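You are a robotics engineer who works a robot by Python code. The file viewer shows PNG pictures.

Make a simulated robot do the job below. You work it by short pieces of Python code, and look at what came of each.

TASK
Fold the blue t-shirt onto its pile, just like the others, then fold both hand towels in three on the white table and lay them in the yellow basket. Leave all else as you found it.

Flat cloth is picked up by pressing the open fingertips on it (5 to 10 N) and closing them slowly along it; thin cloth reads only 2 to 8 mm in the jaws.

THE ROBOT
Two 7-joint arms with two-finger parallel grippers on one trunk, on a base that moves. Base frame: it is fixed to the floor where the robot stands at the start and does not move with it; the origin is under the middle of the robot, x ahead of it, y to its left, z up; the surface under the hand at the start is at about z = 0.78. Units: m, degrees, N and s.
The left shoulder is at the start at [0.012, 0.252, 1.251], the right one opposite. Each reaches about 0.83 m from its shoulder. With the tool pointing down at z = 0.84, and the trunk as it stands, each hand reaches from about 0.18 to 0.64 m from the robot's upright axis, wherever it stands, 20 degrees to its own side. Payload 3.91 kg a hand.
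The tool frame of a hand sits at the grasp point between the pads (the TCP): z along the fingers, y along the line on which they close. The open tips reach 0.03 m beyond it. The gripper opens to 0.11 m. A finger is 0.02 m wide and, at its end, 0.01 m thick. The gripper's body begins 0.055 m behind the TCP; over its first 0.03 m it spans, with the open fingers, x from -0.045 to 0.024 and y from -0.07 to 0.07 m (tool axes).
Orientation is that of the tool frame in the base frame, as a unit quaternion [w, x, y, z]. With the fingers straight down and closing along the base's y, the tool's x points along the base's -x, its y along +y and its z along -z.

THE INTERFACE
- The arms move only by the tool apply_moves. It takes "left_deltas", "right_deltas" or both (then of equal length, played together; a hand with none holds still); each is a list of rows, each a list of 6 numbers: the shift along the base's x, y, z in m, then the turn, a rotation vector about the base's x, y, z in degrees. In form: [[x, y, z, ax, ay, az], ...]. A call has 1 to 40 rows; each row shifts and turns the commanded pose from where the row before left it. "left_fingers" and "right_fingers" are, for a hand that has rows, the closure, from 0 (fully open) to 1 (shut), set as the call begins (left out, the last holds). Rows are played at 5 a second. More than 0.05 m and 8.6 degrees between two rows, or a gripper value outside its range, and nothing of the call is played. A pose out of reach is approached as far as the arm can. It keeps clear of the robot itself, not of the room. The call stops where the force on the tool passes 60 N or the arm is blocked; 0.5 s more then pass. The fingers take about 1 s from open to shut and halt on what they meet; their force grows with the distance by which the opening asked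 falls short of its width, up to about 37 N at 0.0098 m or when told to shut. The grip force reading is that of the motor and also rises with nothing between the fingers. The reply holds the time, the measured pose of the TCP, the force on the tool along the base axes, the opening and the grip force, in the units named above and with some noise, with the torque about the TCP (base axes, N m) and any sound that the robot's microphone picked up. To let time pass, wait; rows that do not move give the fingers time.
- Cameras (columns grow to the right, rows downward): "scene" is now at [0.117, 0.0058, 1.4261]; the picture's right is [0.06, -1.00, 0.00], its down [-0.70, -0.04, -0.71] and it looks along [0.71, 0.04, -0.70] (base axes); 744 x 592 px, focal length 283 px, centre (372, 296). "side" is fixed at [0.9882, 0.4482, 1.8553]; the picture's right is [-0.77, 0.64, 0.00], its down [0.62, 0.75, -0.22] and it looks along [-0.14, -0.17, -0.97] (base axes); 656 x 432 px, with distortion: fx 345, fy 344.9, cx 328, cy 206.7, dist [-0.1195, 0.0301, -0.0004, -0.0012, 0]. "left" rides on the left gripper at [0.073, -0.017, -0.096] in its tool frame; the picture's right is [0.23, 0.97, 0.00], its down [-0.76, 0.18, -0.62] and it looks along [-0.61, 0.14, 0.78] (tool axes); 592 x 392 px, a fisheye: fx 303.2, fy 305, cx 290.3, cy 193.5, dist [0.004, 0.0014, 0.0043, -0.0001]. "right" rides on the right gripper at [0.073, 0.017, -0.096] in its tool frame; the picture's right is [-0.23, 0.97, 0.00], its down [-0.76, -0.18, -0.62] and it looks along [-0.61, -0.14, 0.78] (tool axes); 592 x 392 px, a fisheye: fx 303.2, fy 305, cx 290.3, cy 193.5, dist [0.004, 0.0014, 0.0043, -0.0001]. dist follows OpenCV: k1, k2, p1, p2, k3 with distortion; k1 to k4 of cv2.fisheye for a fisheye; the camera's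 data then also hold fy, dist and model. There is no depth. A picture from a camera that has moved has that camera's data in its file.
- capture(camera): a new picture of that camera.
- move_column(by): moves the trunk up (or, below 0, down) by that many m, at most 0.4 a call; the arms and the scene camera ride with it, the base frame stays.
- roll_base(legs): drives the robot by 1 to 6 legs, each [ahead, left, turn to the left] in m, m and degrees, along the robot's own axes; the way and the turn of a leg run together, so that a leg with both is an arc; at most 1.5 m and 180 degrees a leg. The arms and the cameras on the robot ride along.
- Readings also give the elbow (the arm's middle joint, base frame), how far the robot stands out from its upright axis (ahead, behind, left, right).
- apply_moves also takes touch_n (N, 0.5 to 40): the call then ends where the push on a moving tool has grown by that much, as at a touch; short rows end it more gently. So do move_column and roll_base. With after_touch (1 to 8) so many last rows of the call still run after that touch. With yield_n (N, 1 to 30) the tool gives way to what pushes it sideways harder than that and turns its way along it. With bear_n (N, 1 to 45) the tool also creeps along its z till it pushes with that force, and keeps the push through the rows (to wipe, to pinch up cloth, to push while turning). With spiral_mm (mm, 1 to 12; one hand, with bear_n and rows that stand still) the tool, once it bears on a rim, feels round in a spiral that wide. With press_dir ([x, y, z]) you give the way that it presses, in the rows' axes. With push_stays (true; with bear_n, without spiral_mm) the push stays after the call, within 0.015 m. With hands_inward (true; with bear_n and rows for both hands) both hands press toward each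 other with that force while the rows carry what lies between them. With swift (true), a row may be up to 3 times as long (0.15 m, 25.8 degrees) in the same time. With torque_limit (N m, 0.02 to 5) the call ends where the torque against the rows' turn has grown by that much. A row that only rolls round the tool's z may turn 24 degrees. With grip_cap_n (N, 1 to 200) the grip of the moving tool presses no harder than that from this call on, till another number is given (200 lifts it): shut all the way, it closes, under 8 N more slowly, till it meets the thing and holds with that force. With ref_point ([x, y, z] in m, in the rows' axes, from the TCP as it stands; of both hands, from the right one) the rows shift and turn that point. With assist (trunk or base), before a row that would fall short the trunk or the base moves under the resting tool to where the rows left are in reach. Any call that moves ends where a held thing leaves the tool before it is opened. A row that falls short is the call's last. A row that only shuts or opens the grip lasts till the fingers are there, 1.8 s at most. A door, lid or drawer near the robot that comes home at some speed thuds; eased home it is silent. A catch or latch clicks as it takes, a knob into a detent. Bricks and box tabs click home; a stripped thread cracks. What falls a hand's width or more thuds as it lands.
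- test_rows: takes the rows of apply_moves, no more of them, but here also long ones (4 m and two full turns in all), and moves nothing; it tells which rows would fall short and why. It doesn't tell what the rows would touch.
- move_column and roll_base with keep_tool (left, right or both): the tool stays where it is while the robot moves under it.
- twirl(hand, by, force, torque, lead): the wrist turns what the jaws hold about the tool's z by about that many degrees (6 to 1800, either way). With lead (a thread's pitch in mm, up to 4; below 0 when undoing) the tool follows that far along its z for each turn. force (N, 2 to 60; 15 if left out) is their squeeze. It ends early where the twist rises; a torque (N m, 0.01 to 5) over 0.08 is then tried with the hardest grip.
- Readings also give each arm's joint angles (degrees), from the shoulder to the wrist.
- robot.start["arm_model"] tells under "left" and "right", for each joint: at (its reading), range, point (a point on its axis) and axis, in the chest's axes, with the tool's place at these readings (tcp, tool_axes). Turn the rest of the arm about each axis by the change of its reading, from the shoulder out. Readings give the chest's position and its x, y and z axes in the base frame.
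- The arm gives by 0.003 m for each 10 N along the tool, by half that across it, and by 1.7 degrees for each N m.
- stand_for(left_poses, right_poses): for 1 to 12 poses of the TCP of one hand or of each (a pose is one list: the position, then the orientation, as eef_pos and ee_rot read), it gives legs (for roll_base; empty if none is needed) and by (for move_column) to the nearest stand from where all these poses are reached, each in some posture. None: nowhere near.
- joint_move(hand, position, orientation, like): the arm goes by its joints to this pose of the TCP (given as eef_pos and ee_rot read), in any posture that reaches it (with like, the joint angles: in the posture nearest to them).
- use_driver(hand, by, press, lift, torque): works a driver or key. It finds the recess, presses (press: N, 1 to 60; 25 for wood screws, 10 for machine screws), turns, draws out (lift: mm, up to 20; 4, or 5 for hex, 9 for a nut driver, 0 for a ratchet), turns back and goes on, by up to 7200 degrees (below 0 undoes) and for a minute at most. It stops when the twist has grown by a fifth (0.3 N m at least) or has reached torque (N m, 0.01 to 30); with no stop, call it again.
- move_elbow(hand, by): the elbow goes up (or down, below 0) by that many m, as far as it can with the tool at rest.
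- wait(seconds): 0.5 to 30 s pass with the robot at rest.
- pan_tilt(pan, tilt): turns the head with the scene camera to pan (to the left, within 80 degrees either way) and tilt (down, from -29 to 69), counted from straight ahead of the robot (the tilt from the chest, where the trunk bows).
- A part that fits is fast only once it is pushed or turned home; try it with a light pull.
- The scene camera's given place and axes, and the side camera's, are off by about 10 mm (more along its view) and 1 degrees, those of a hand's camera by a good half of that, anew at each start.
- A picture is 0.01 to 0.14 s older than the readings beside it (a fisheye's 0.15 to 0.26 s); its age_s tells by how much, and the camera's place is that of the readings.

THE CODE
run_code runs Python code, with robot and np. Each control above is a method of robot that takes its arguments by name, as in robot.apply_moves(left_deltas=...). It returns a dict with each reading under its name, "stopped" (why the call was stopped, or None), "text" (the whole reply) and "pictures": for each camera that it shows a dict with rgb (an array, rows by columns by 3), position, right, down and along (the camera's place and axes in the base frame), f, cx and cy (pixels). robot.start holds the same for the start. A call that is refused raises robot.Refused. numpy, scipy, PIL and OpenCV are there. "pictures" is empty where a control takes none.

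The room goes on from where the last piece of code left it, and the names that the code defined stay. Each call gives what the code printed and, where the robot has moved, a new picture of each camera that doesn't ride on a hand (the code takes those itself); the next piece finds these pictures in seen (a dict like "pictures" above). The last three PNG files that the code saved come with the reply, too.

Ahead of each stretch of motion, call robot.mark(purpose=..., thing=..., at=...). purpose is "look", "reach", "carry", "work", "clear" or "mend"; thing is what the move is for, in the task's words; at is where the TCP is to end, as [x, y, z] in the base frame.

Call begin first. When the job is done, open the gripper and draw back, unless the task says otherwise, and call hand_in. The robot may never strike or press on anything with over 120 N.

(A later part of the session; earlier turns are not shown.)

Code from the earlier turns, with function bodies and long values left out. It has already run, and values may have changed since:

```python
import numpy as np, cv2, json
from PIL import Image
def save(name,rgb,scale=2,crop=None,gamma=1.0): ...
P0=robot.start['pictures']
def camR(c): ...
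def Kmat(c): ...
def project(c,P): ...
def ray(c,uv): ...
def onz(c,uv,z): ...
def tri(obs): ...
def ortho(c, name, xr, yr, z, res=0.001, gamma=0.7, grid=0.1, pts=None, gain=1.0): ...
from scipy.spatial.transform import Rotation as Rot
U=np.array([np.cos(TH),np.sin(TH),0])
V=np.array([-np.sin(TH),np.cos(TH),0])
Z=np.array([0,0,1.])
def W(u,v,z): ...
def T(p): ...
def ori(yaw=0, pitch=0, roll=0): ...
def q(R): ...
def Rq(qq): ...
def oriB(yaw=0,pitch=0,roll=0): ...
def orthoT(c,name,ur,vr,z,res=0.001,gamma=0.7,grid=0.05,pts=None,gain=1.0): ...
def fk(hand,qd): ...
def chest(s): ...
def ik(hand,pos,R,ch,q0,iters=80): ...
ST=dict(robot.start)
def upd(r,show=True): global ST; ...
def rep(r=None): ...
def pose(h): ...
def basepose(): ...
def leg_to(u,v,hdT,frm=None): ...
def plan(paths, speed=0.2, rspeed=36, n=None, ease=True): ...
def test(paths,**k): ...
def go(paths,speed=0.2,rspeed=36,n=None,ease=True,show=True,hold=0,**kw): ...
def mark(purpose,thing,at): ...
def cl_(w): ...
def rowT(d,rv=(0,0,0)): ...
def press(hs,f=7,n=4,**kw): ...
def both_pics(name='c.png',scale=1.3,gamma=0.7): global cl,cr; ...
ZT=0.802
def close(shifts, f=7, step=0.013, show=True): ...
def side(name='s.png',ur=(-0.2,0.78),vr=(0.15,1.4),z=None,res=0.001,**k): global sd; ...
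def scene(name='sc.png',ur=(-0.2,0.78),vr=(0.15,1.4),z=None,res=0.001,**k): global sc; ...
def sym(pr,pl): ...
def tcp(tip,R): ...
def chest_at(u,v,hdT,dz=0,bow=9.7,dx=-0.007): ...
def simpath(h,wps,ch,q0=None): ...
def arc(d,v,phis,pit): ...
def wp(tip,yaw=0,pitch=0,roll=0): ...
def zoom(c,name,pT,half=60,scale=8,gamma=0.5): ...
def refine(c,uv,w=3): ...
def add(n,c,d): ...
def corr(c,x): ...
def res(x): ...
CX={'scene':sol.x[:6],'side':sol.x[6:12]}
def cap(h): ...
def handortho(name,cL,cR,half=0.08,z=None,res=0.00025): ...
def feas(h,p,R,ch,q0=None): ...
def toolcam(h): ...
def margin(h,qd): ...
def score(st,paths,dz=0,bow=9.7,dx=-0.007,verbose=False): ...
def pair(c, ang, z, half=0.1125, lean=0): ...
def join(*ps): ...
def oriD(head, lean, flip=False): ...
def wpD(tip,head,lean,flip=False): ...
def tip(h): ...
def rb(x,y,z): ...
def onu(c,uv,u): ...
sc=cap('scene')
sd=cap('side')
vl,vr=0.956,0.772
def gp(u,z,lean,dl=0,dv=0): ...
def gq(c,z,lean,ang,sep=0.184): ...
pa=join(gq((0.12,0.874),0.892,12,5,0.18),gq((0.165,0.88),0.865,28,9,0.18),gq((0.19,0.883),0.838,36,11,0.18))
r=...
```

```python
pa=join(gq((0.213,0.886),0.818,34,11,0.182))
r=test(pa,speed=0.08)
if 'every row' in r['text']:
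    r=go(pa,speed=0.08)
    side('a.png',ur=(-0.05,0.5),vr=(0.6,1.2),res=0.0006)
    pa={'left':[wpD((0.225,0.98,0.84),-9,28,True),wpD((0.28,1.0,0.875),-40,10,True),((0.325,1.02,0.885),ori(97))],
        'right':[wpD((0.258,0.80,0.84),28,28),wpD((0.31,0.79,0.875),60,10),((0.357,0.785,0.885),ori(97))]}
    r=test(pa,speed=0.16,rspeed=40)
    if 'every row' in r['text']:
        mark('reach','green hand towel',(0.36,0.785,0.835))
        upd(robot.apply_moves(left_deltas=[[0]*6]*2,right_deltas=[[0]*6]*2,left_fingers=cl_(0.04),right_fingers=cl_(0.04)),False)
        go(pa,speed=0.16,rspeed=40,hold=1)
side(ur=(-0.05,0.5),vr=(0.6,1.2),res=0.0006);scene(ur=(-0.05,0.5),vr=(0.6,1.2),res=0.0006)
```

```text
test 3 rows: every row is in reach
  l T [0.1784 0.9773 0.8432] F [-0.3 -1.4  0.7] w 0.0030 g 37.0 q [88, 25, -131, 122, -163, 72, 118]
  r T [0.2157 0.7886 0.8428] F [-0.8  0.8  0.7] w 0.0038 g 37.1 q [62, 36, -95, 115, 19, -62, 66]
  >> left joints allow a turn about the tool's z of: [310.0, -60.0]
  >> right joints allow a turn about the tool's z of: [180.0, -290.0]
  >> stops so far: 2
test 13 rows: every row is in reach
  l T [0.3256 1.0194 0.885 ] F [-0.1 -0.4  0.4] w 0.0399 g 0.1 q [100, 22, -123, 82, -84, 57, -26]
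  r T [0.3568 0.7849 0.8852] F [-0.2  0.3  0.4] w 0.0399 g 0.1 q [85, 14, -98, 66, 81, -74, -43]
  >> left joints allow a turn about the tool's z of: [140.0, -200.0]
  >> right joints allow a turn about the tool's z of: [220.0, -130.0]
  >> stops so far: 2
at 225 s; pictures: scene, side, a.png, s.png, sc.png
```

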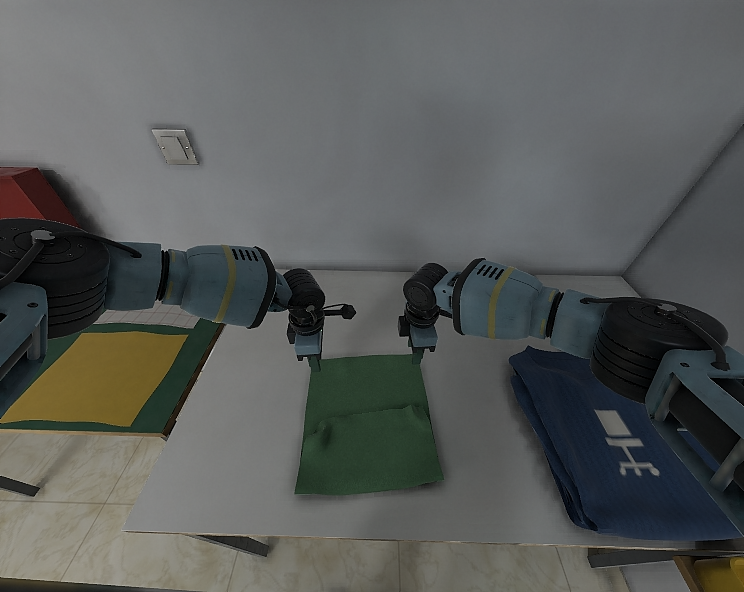

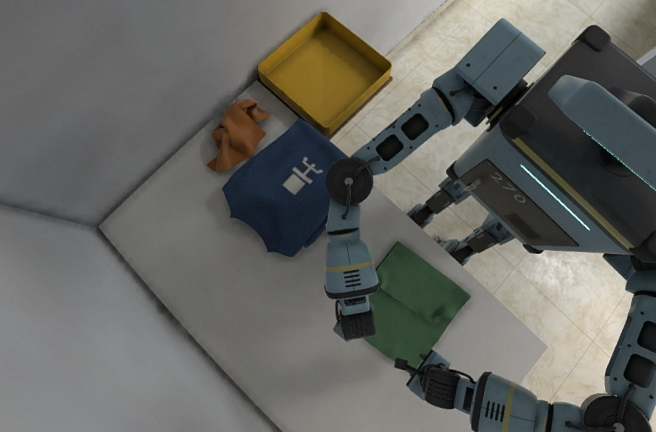

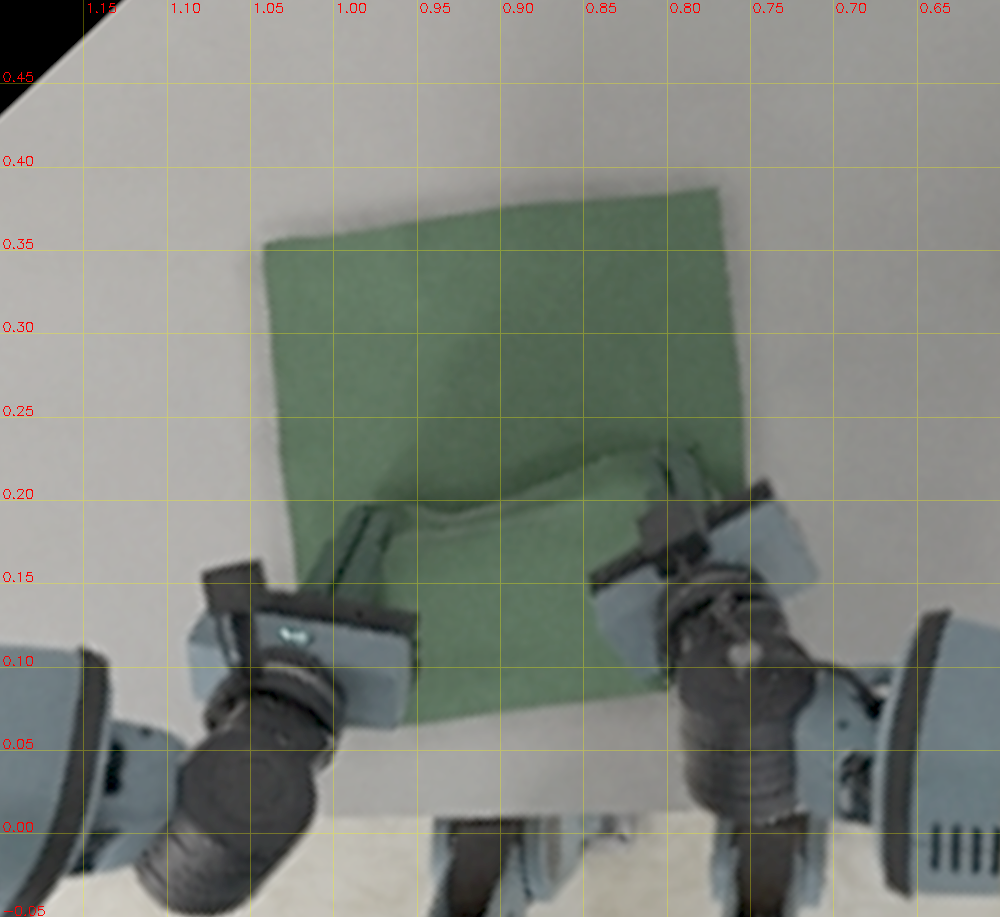

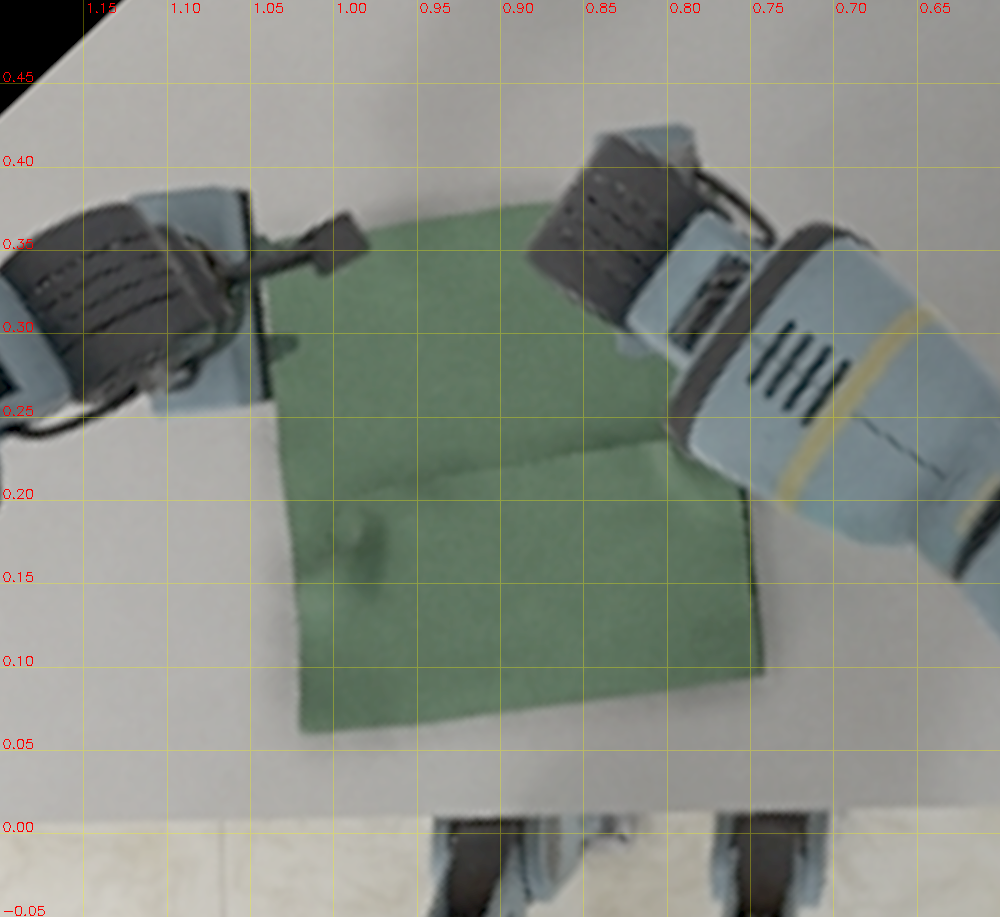

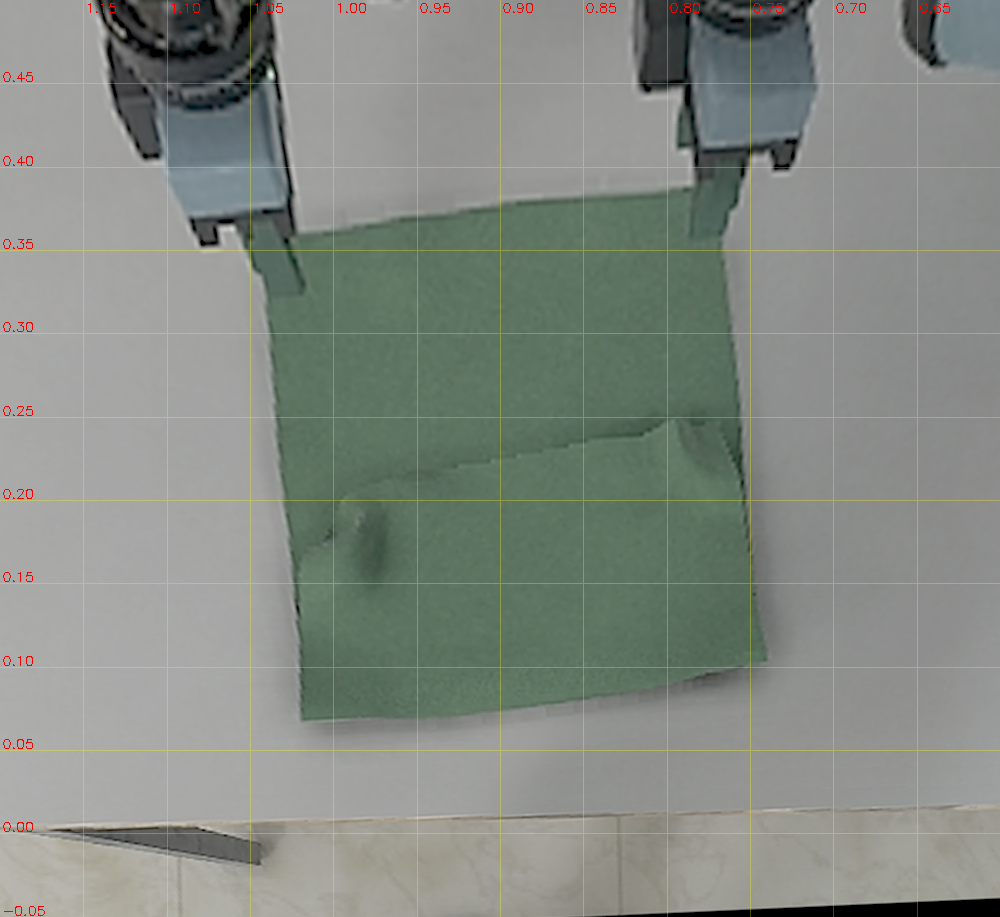

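```python
go({'left':[((0.335,1.023,0.846),ori(97))],'right':[((0.365,0.787,0.846),ori(97))]},speed=0.1,left_fingers=cl_(0.037),right_fingers=cl_(0.037),hold=1)
both_pics(gamma=0.6); handortho('a.png',pose('left')[0],pose('right')[0],z=0.805)
```

```text
l T [0.3351 1.0235 0.8458] F [-0.3 -0.5  0.1] w 0.0369 g 0.1 q [95, 20, -123, 74, -84, 55, -29]
  r T [0.3653 0.7869 0.8456] F [-0.2  0.3  0.5] w 0.0369 g 0.2 q [81, 10, -99, 57, 81, -70, -47]
  >> left joints allow a turn about the tool's z of: [140.0, -200.0]
  >> right joints allow a turn about the tool's z of: [220.0, -120.0]
  >> stops so far: 2
at 226 s; pictures: scene, side, c.png, a.png
```

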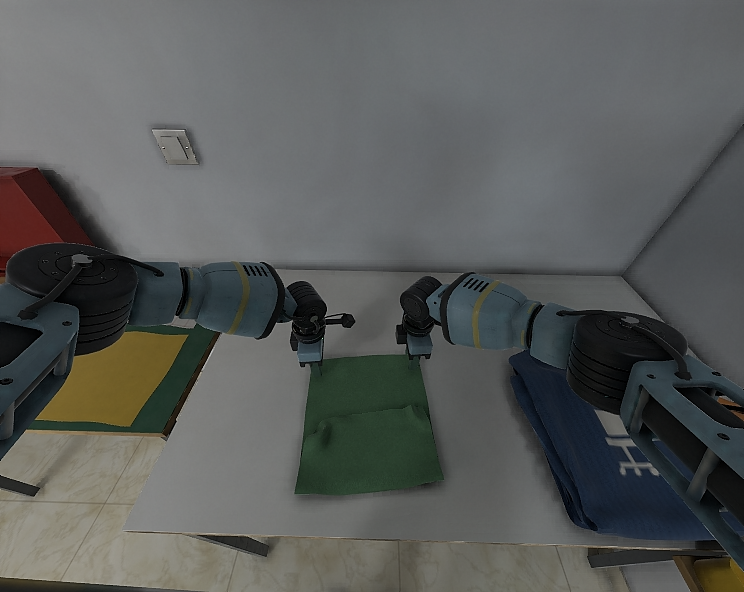

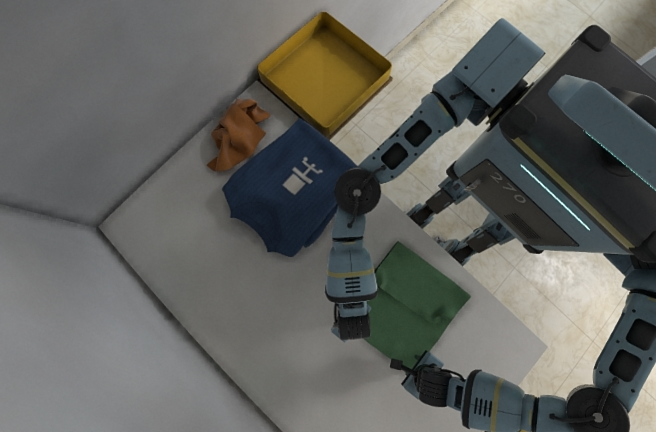

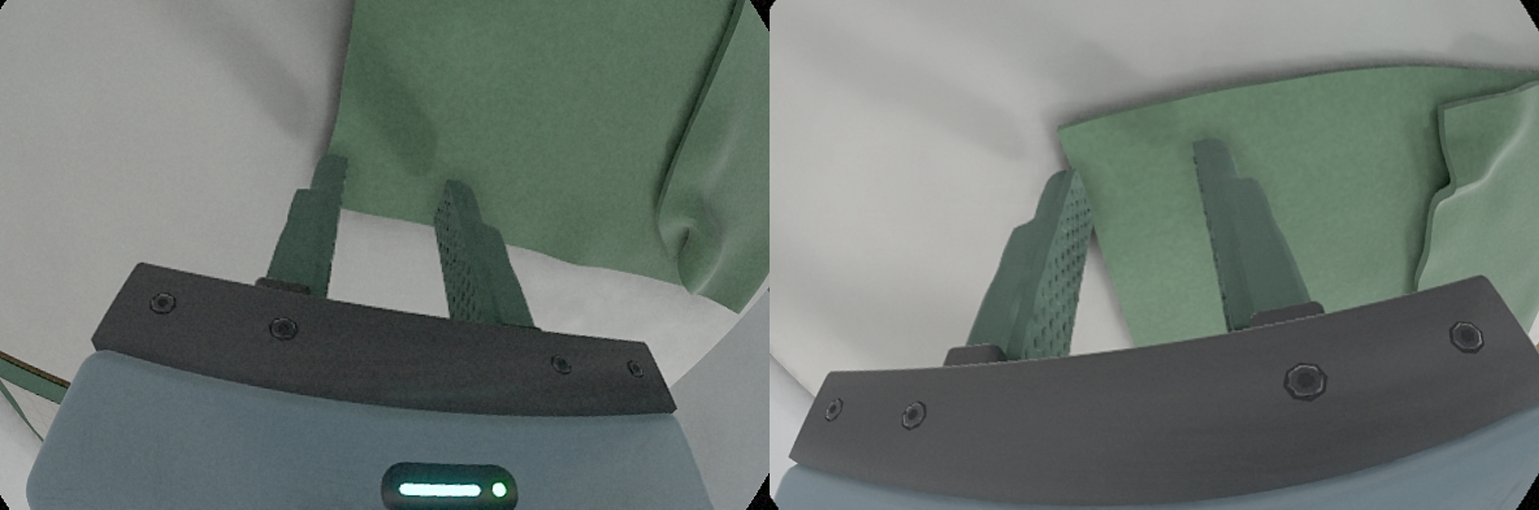

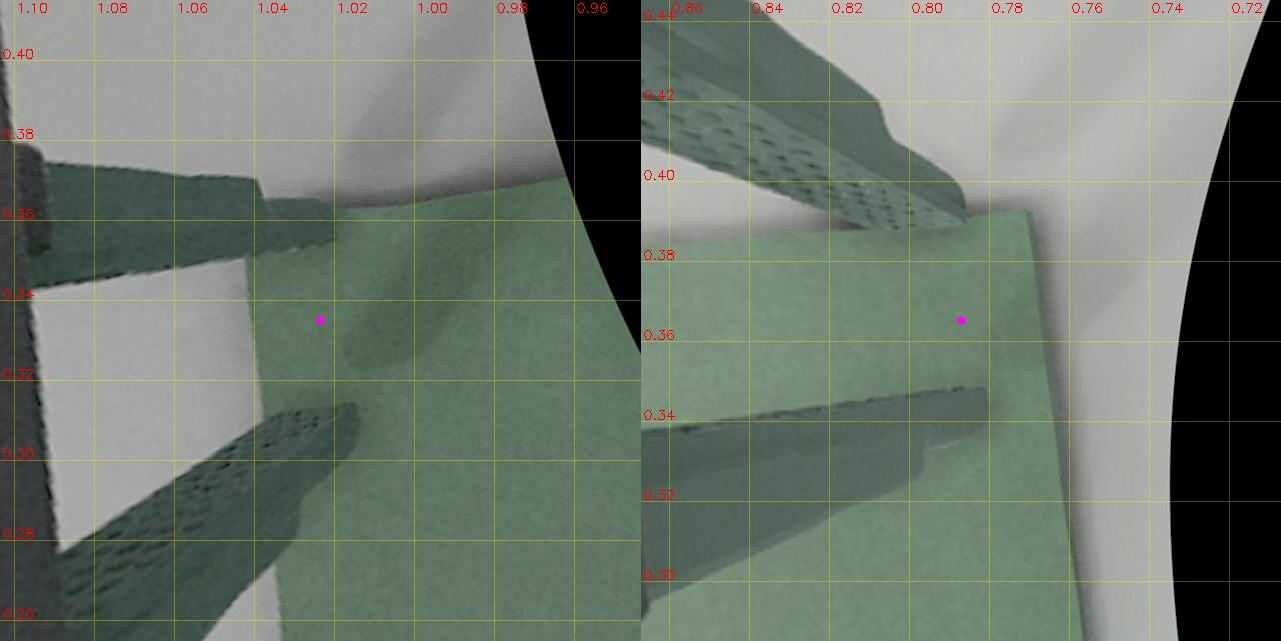

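```python
aT=np.array([0.993,0.115,0])
go({'left':[((0.338,1.023,0.84),ori(97))],'right':[((0.368,0.788,0.84),ori(97))]},speed=0.1,show=False)
press(['left','right'],n=3)
close({'left':-0.014*aT,'right':-0.014*aT},step=0.0125)
L0,R0=tip('left'),tip('right')
def fw(ds,h,lean,yaw=7,a=None):
    a=aT if a is None else a
    R=Rot.from_rotvec(Z*np.radians(yaw))*ori(90,lean)
    return {k:(tcp(np.r_[(p+a*ds)[:2],ZT+h],R),R) for k,p in(('left',L0),('right',R0))}
pa=join(fw(-0.03,0.04,4),fw(-0.09,0.078,16),fw(-0.145,0.062,28),fw(-0.172,0.045,34))
r=test(pa,speed=0.12)
if 'every row' in r['text'] and min(ST['left_width'],ST['right_width'])>0.002:
    mark('work','green hand towel',(0.15,0.765,0.85))
    r=go(pa,speed=0.12)
side(ur=(-0.05,0.45),vr=(0.6,1.2),res=0.0006);scene(ur=(-0.05,0.45),vr=(0.6,1.2),res=0.0006);both_pics(gamma=0.6)
```

```text
l T [0.3381 1.0228 0.8354] F [-0.3  0.6  6.9] w 0.0372 g 0.1 q [93, 19, -123, 72, -85, 54, -30]
  r T [0.3679 0.788  0.8354] F [ 0.  -1.1  7.7] w 0.0369 g 0.1 q [80, 8, -99, 53, 81, -70, -49]
  >> left joints allow a turn about the tool's z of: [140.0, -200.0]
  >> right joints allow a turn about the tool's z of: [220.0, -120.0]
  >> stops so far: 2
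1 228.8 [(0.0251, 7.4, 0.8354), (0.0247, 6.0, 0.8357)] None
2 229.7 [(0.0125, 6.3, 0.8355), (0.0103, 6.1, 0.8353)] None
3 230.9 [(0.0046, 7.6, 0.8354), (0.0042, 8.4, 0.8353)] None
  l T [0.3263 1.0207 0.8354] F [ 1.7 -0.4  7.6] w 0.0046 g 11.4 q [94, 20, -124, 76, -87, 54, -26]
  r T [0.3548 0.7875 0.8353] F [0.3 1.1 8.4] w 0.0042 g 36.7 q [80, 11, -99, 59, 80, -69, -45]
  >> left joints allow a turn about the tool's z of: [140.0, -200.0]
  >> right joints allow a turn about the tool's z of: [220.0, -120.0]
  >> stops so far: 2
test 11 rows: every row is in reach
  l T [0.1367 0.9991 0.8693] F [ 0.  -1.2  0.2] w 0.0042 g 9.7 q [91, 21, -134, 131, -156, 86, 47]
  r T [0.167  0.7645 0.8686] F [-0.3  0.6  0.4] w 0.0042 g 36.9 q [76, 32, -114, 126, 17, -82, 14]
  >> left joints allow a turn about the tool's z of: [230.0, -140.0]
  >> right joints allow a turn about the tool's z of: [240.0, -220.0]
  >> stops so far: 2
at 234 s; pictures: scene, side, s.png, sc.png, c.png
```

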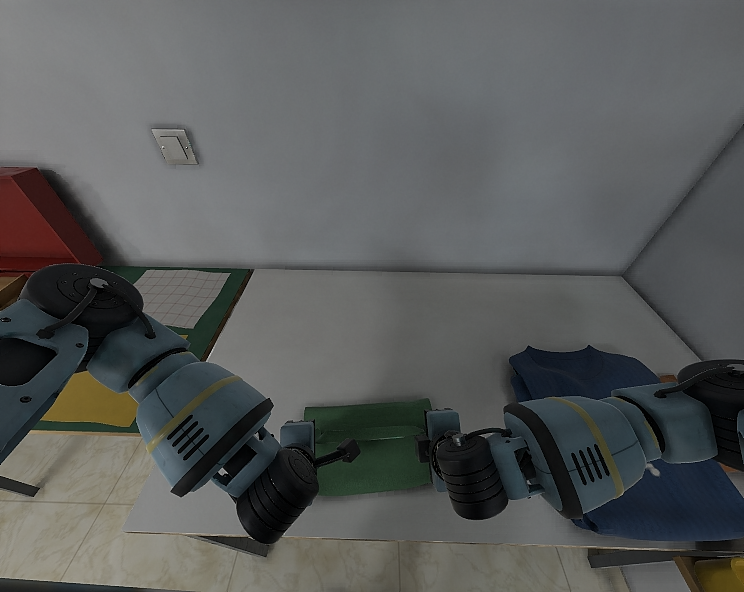

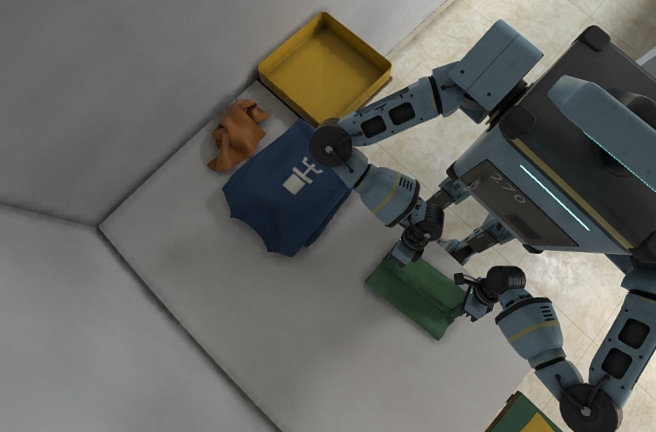

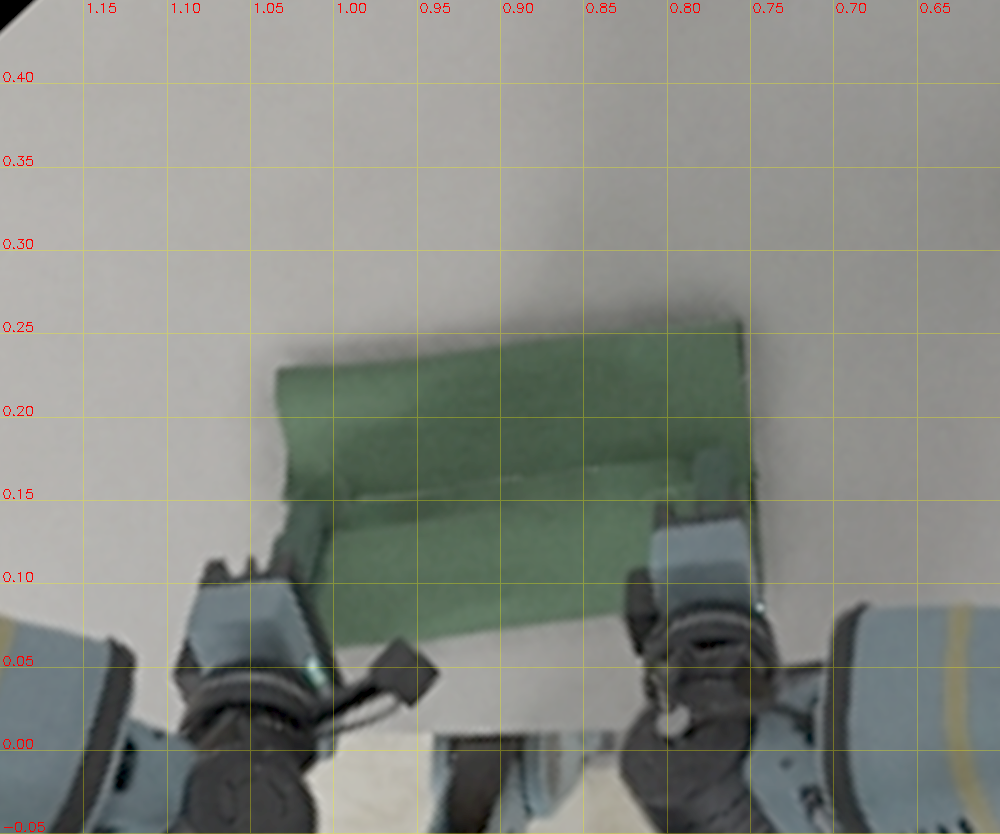

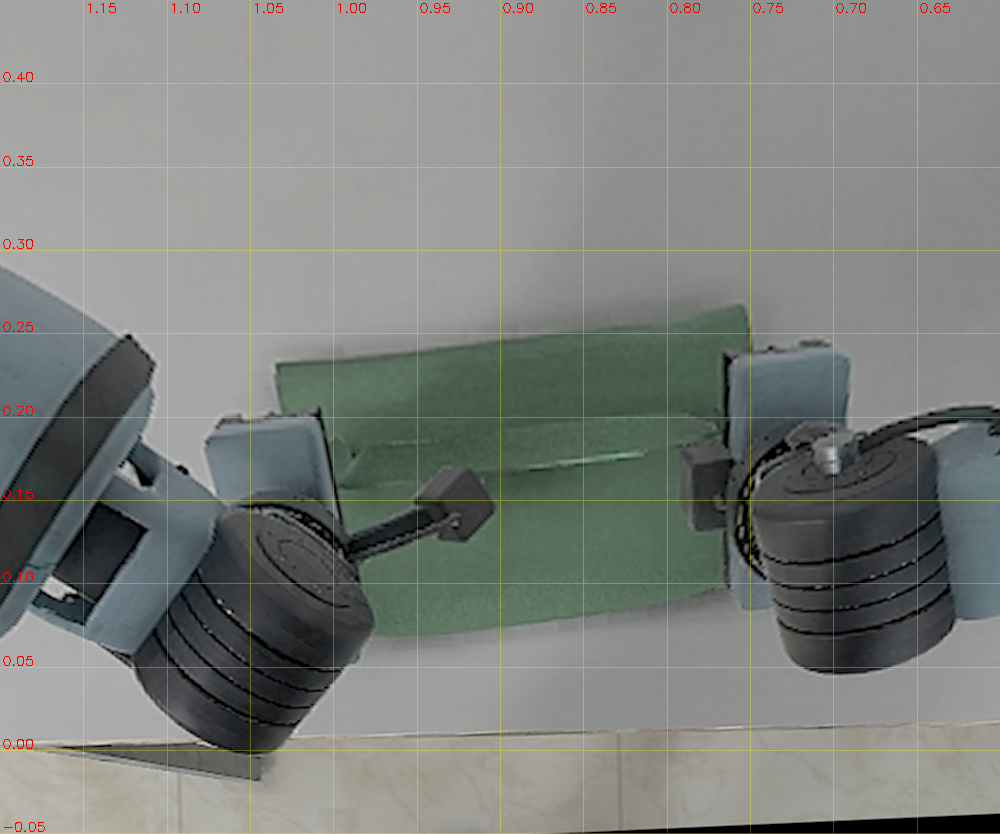

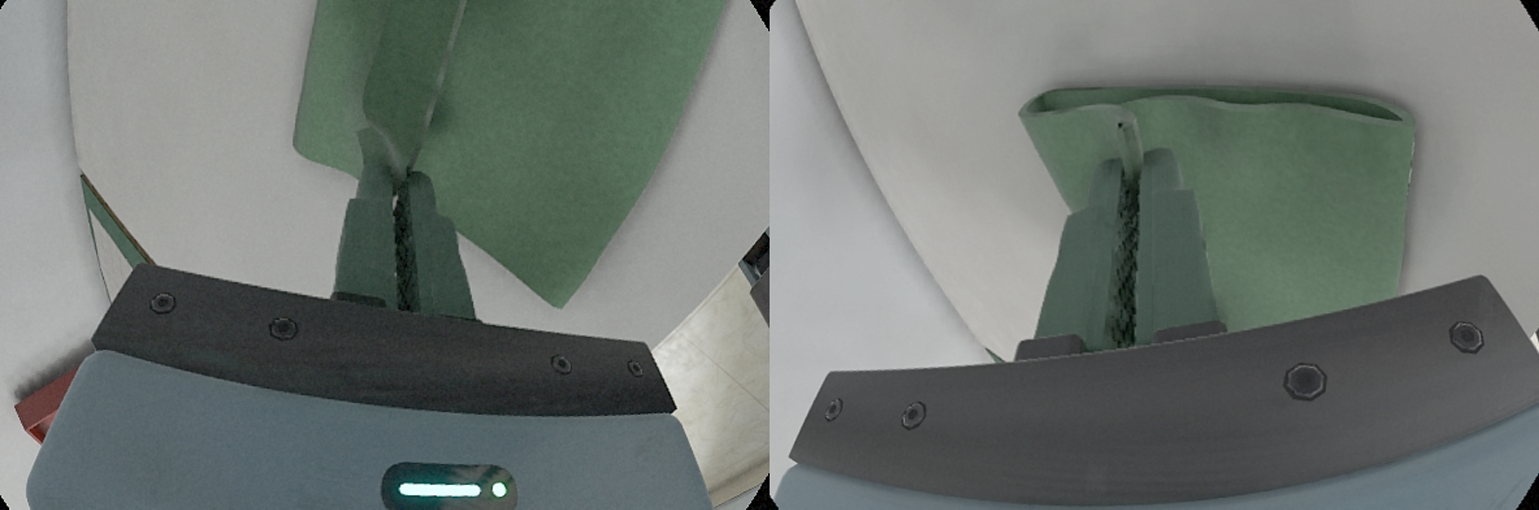

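```python
pa=join(fw(-0.198,0.026,38))
r=test(pa,speed=0.08)
if 'every row' in r['text']:
    r=go(pa,speed=0.08)
    side('a.png',ur=(-0.05,0.45),vr=(0.6,1.2),res=0.0006)
pa=join(fw(-0.235,0.038,28),fw(-0.235,0.085,10))
r=test(pa,speed=0.12)
```

```text
test 4 rows: every row is in reach
  l T [0.1124 0.9963 0.8509] F [ 0.1 -1.   0.5] w 0.0042 g 9.2 q [85, 18, -136, 130, -162, 93, 51]
  r T [0.14   0.7625 0.8511] F [0.  0.4 0.2] w 0.0042 g 37.1 q [72, 31, -118, 128, 6, -85, 19]
  >> left joints allow a turn about the tool's z of: [230.0, -120.0]
  >> right joints allow a turn about the tool's z of: [220.0, -220.0]
  >> stops so far: 2
test 6 rows: every row is in reach
at 235 s; pictures: scene, side, a.png
```

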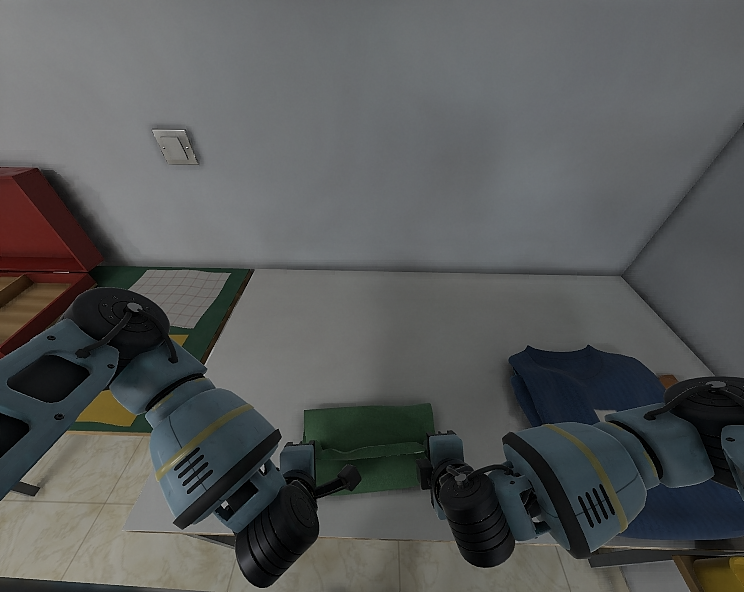

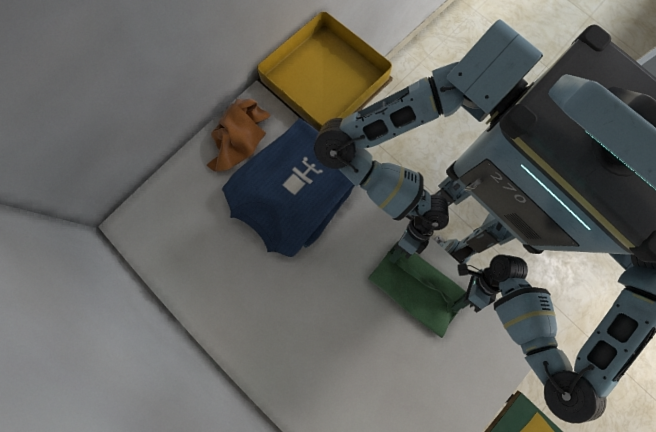

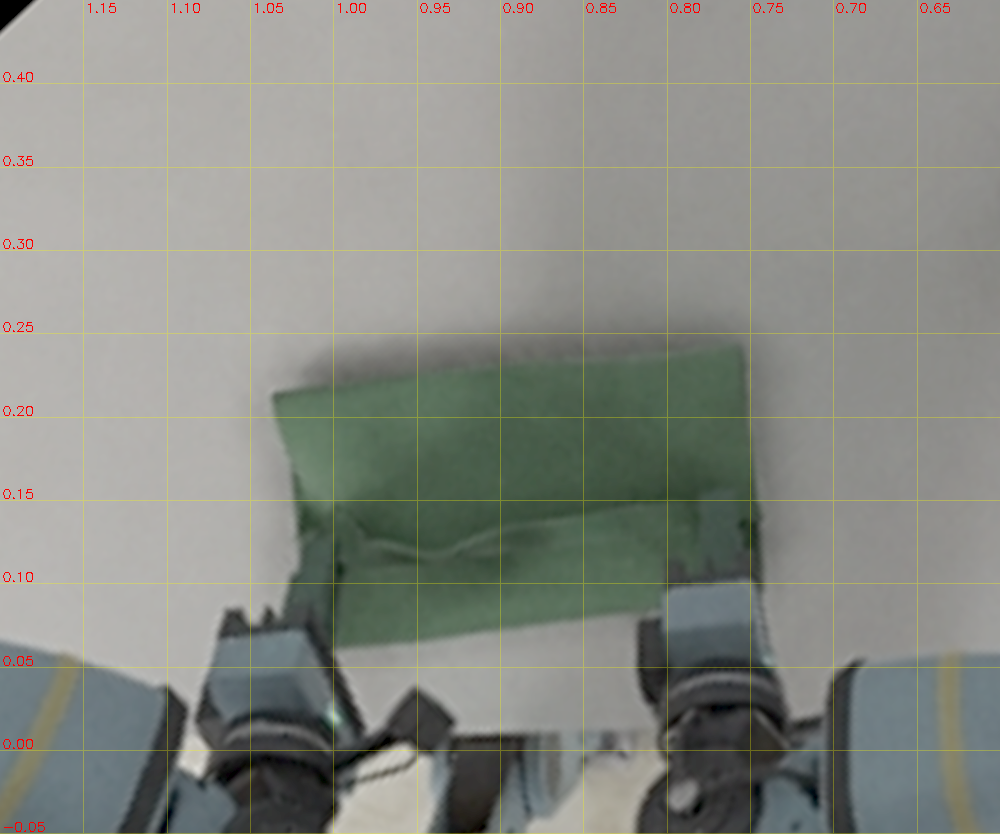

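```python
mark('clear','green hand towel',(0.12,0.76,0.92))
upd(robot.apply_moves(left_deltas=[[0]*6]*2,right_deltas=[[0]*6]*2,left_fingers=cl_(0.02),right_fingers=cl_(0.02)),False)
go(pa,speed=0.12)
side(ur=(-0.05,0.45),vr=(0.6,1.2),res=0.0006,z=0.815);both_pics(gamma=0.6)
sd0=corr(P0['side'],CX['side']); sc0=corr(P0['scene'],CX['scene'])
a=zoom(sd,None,(-0.17,0.18,0.83),80,6,gamma=0.8);b=zoom(sc0,None,(-0.17,0.18,0.83),96,5,gamma=0.6)
Image.fromarray(np.hstack([a,b])).save('a.png')
```

```text
l T [0.0878 0.9934 0.9165] F [-0.3 -0.8  0.3] w 0.0201 g 0.1 q [98, 28, -123, 138, -126, 74, 34]
  r T [0.1161 0.7597 0.9163] F [-0.3  0.2  0.4] w 0.0201 g 0.0 q [83, 34, -105, 132, 53, -83, 6]
  >> left joints allow a turn about the tool's z of: [230.0, -180.0]
  >> right joints allow a turn about the tool's z of: [200.0, -210.0]
  >> stops so far: 2
at 242 s; pictures: scene, side, s.png, c.png, a.png
```

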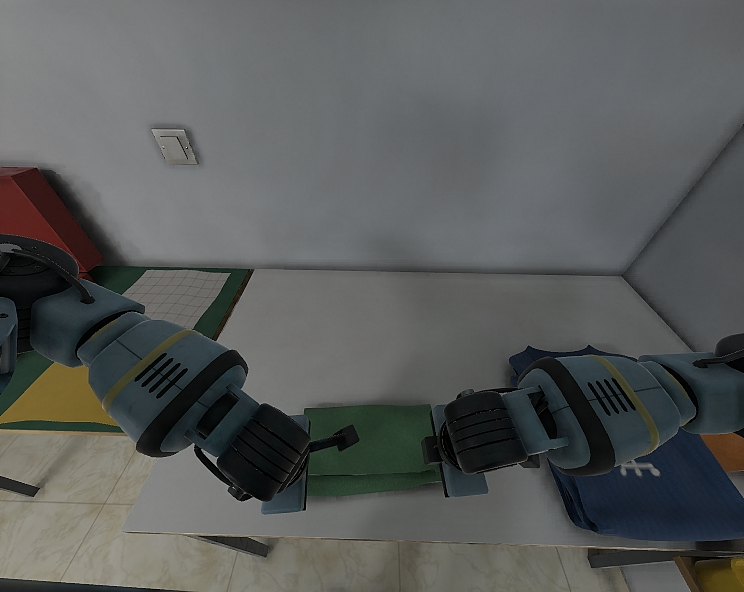

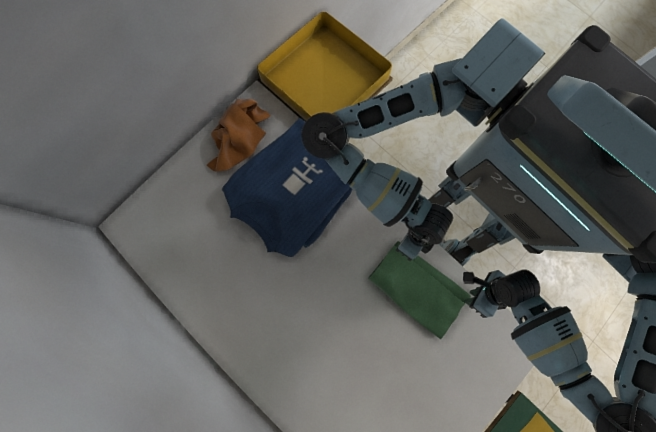

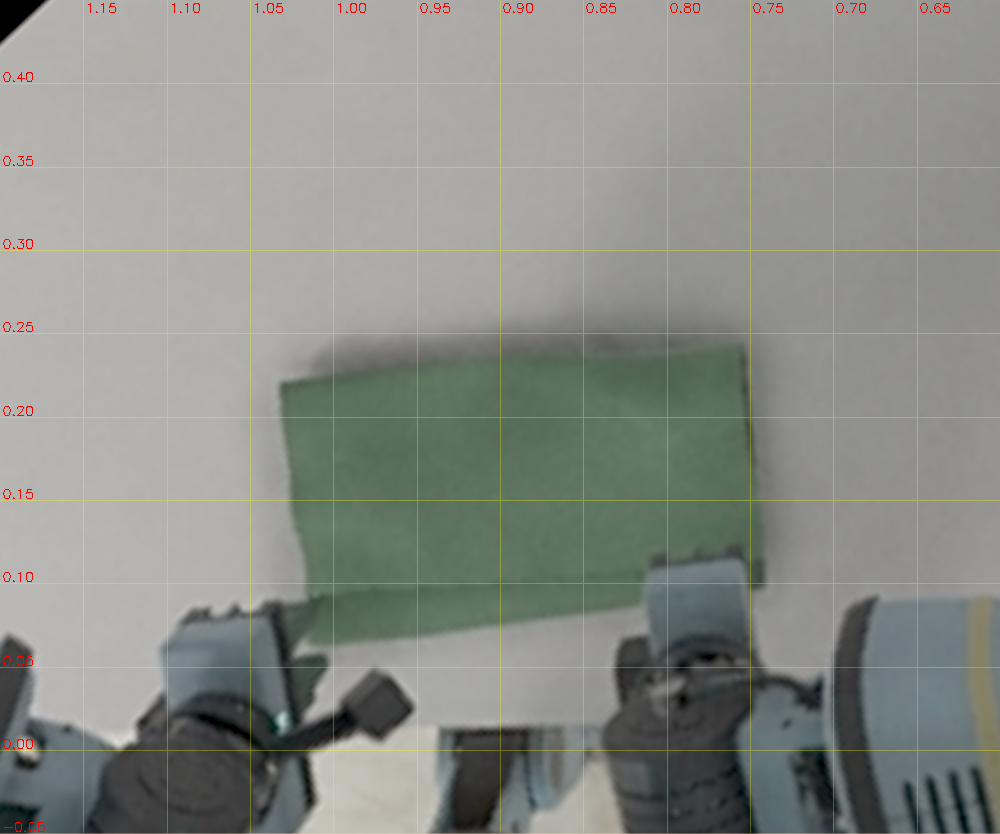

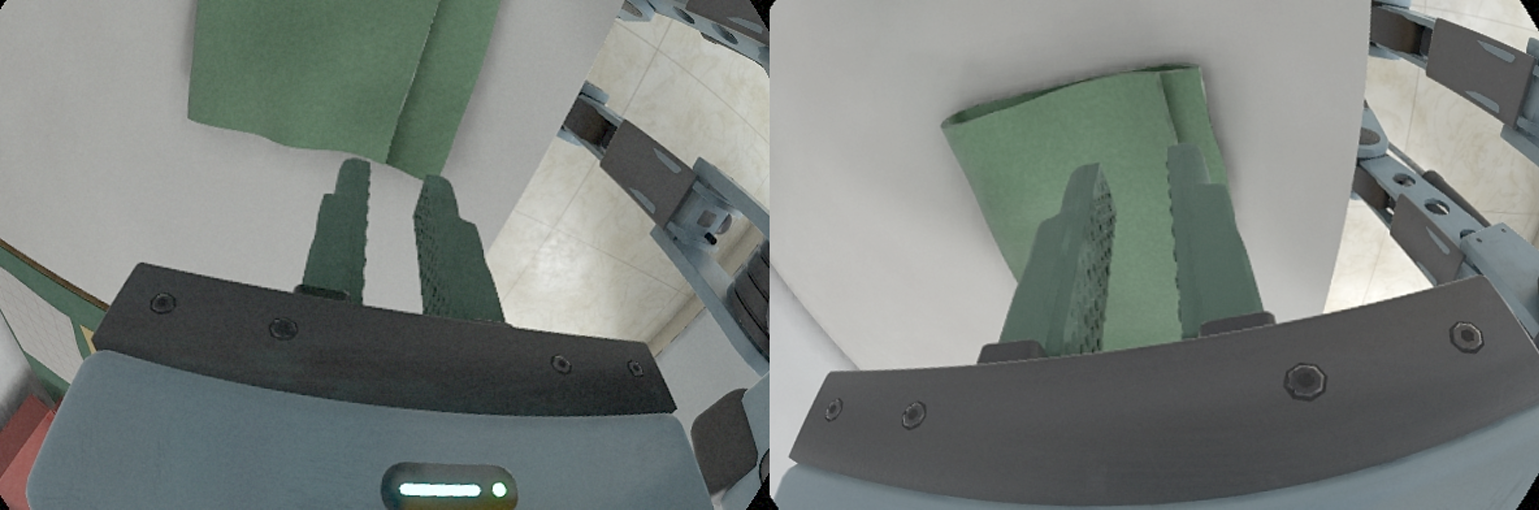

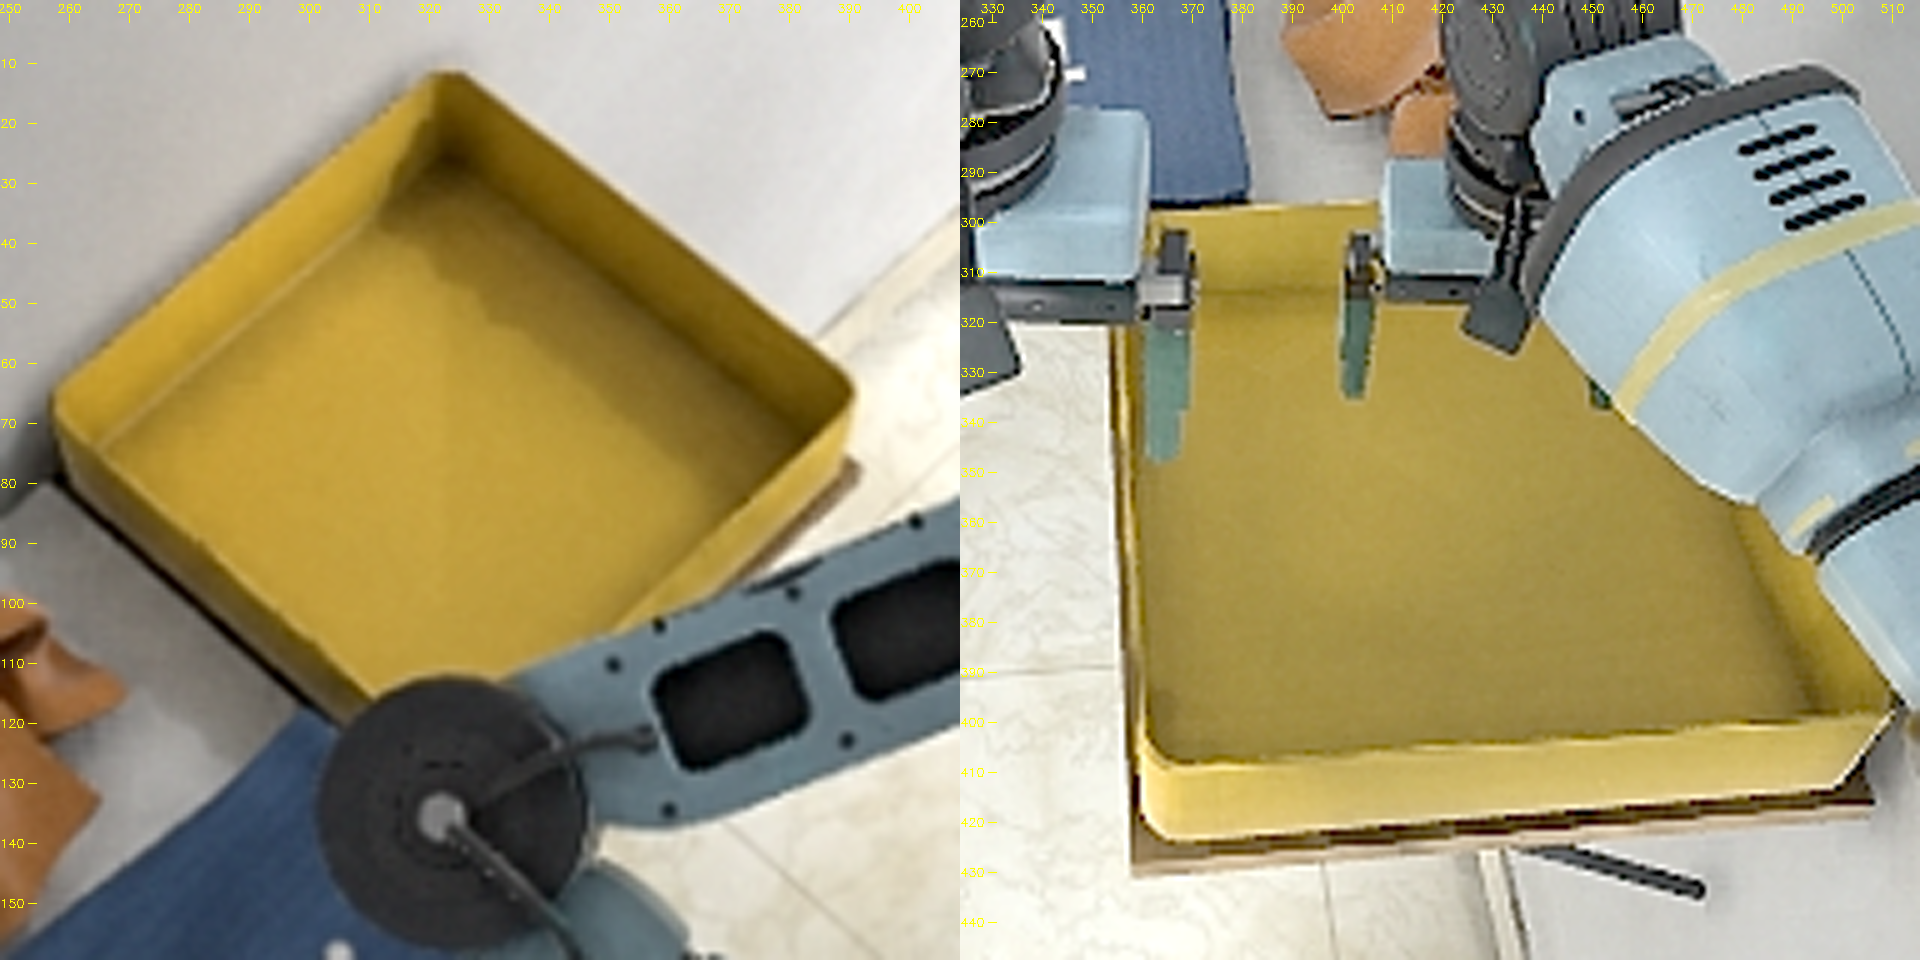

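```python
for nm,o in (('rim near-left',[(sd,(390,65)),(sc0,(363,407))]),('rim near-right',[(sd,(322,11.5)),(sc0,(510,397))]),('shelf near-left',[(sd,(391.5,78)),(sc0,(358,428))])):
    p,e=tri(o); print(nm,T(p),np.round(e,3))
for z in (0.85,0.86,0.87): print(z,T(onz(sd0,[(257.5,67),(322,11.5),(390.5,65),(327,127.5)],z)).round(3).tolist())
print('floor',T(onz(sd,[(265,74),(323,26)],0.785)))
orthoT(sd0,'a.png',(-0.45,0.1),(-0.05,0.5),0.86,res=0.0006)
orthoT(sc0,'b.png',(-0.45,0.1),(-0.05,0.5),0.86,res=0.0006)
```

```text
rim near-left [-0.3136  0.3267  0.8581] [0.003 0.003]
rim near-right [-0.3078  0.0084  0.8562] [0.006 0.006]
shelf near-left [-0.3257  0.3394  0.7823] [0.003 0.003]
0.85 [[0.005, 0.007, 0.85], [-0.313, -0.003, 0.85], [-0.319, 0.322, 0.85], [-0.002, 0.335, 0.85]]
0.86 [[0.008, 0.014, 0.86], [-0.307, 0.004, 0.86], [-0.313, 0.325, 0.86], [0.002, 0.339, 0.86]]
0.87 [[0.012, 0.021, 0.87], [-0.3, 0.01, 0.87], [-0.307, 0.329, 0.87], [0.005, 0.342, 0.87]]
floor [[-0.0152  0.0056  0.785 ]
 [-0.3089  0.0044  0.785 ]]
at 242 s; pictures: a.png, b.png
```

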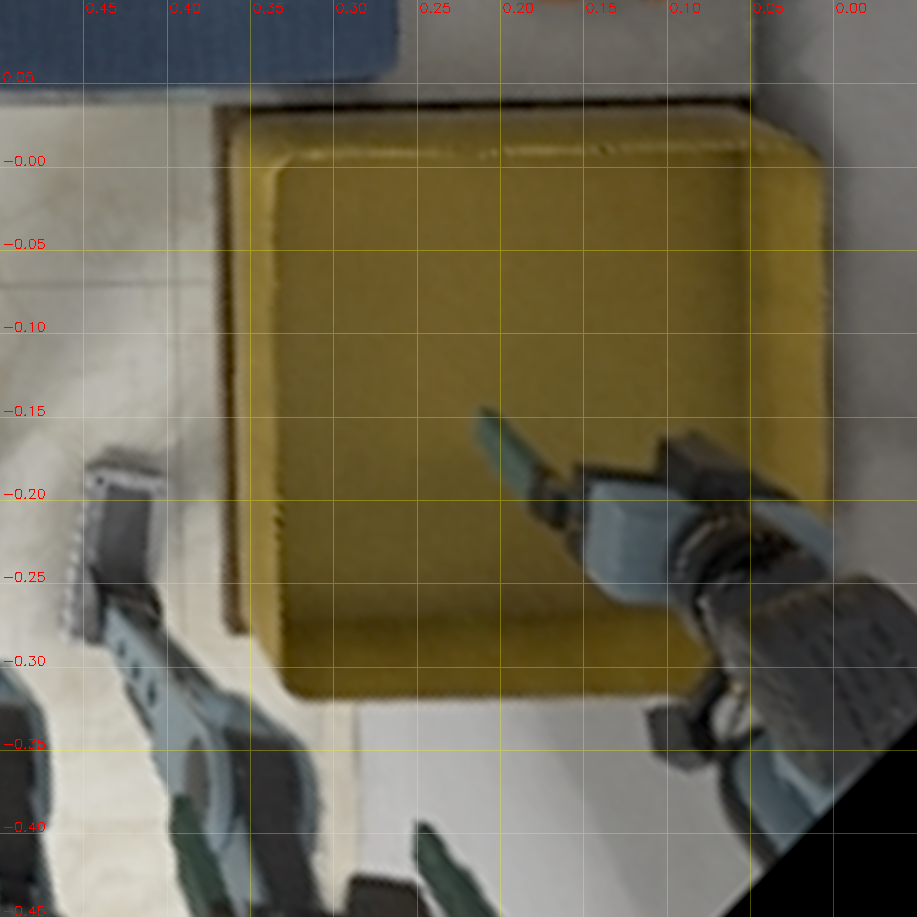

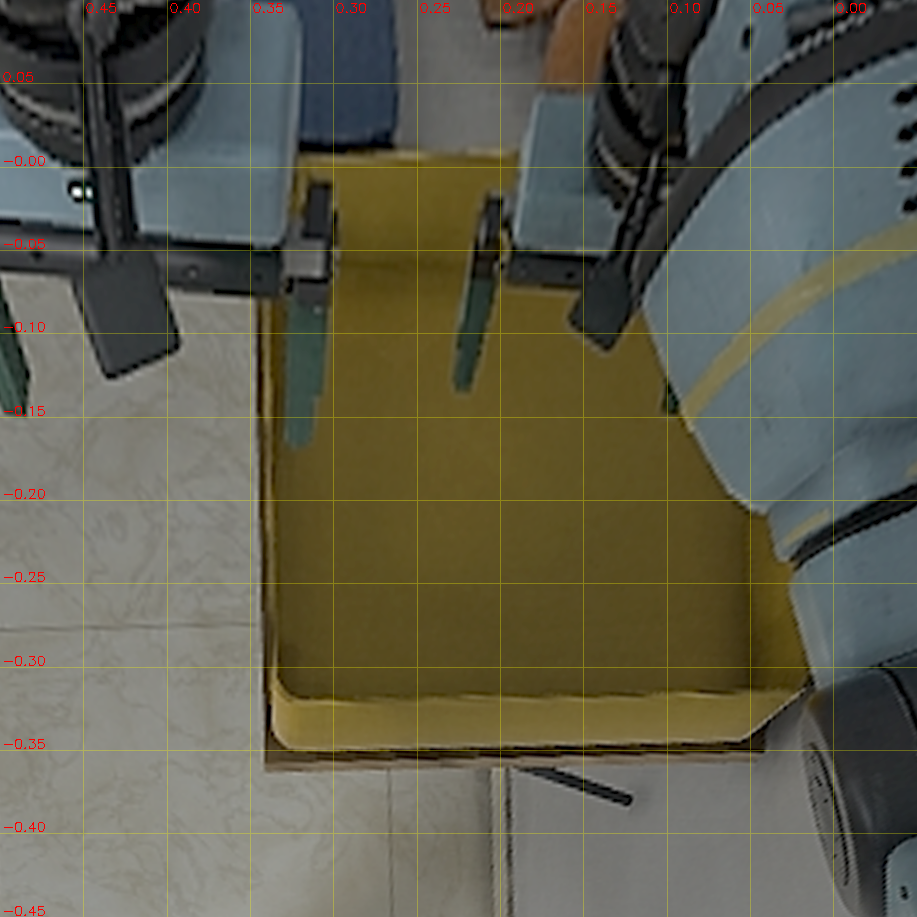

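```python
print(basepose())
```

```text
(np.float64(-0.1685769909278003), np.float64(0.867681305624207), np.float64(0.0))
at 242 s; pictures: none, as the robot has not moved
```

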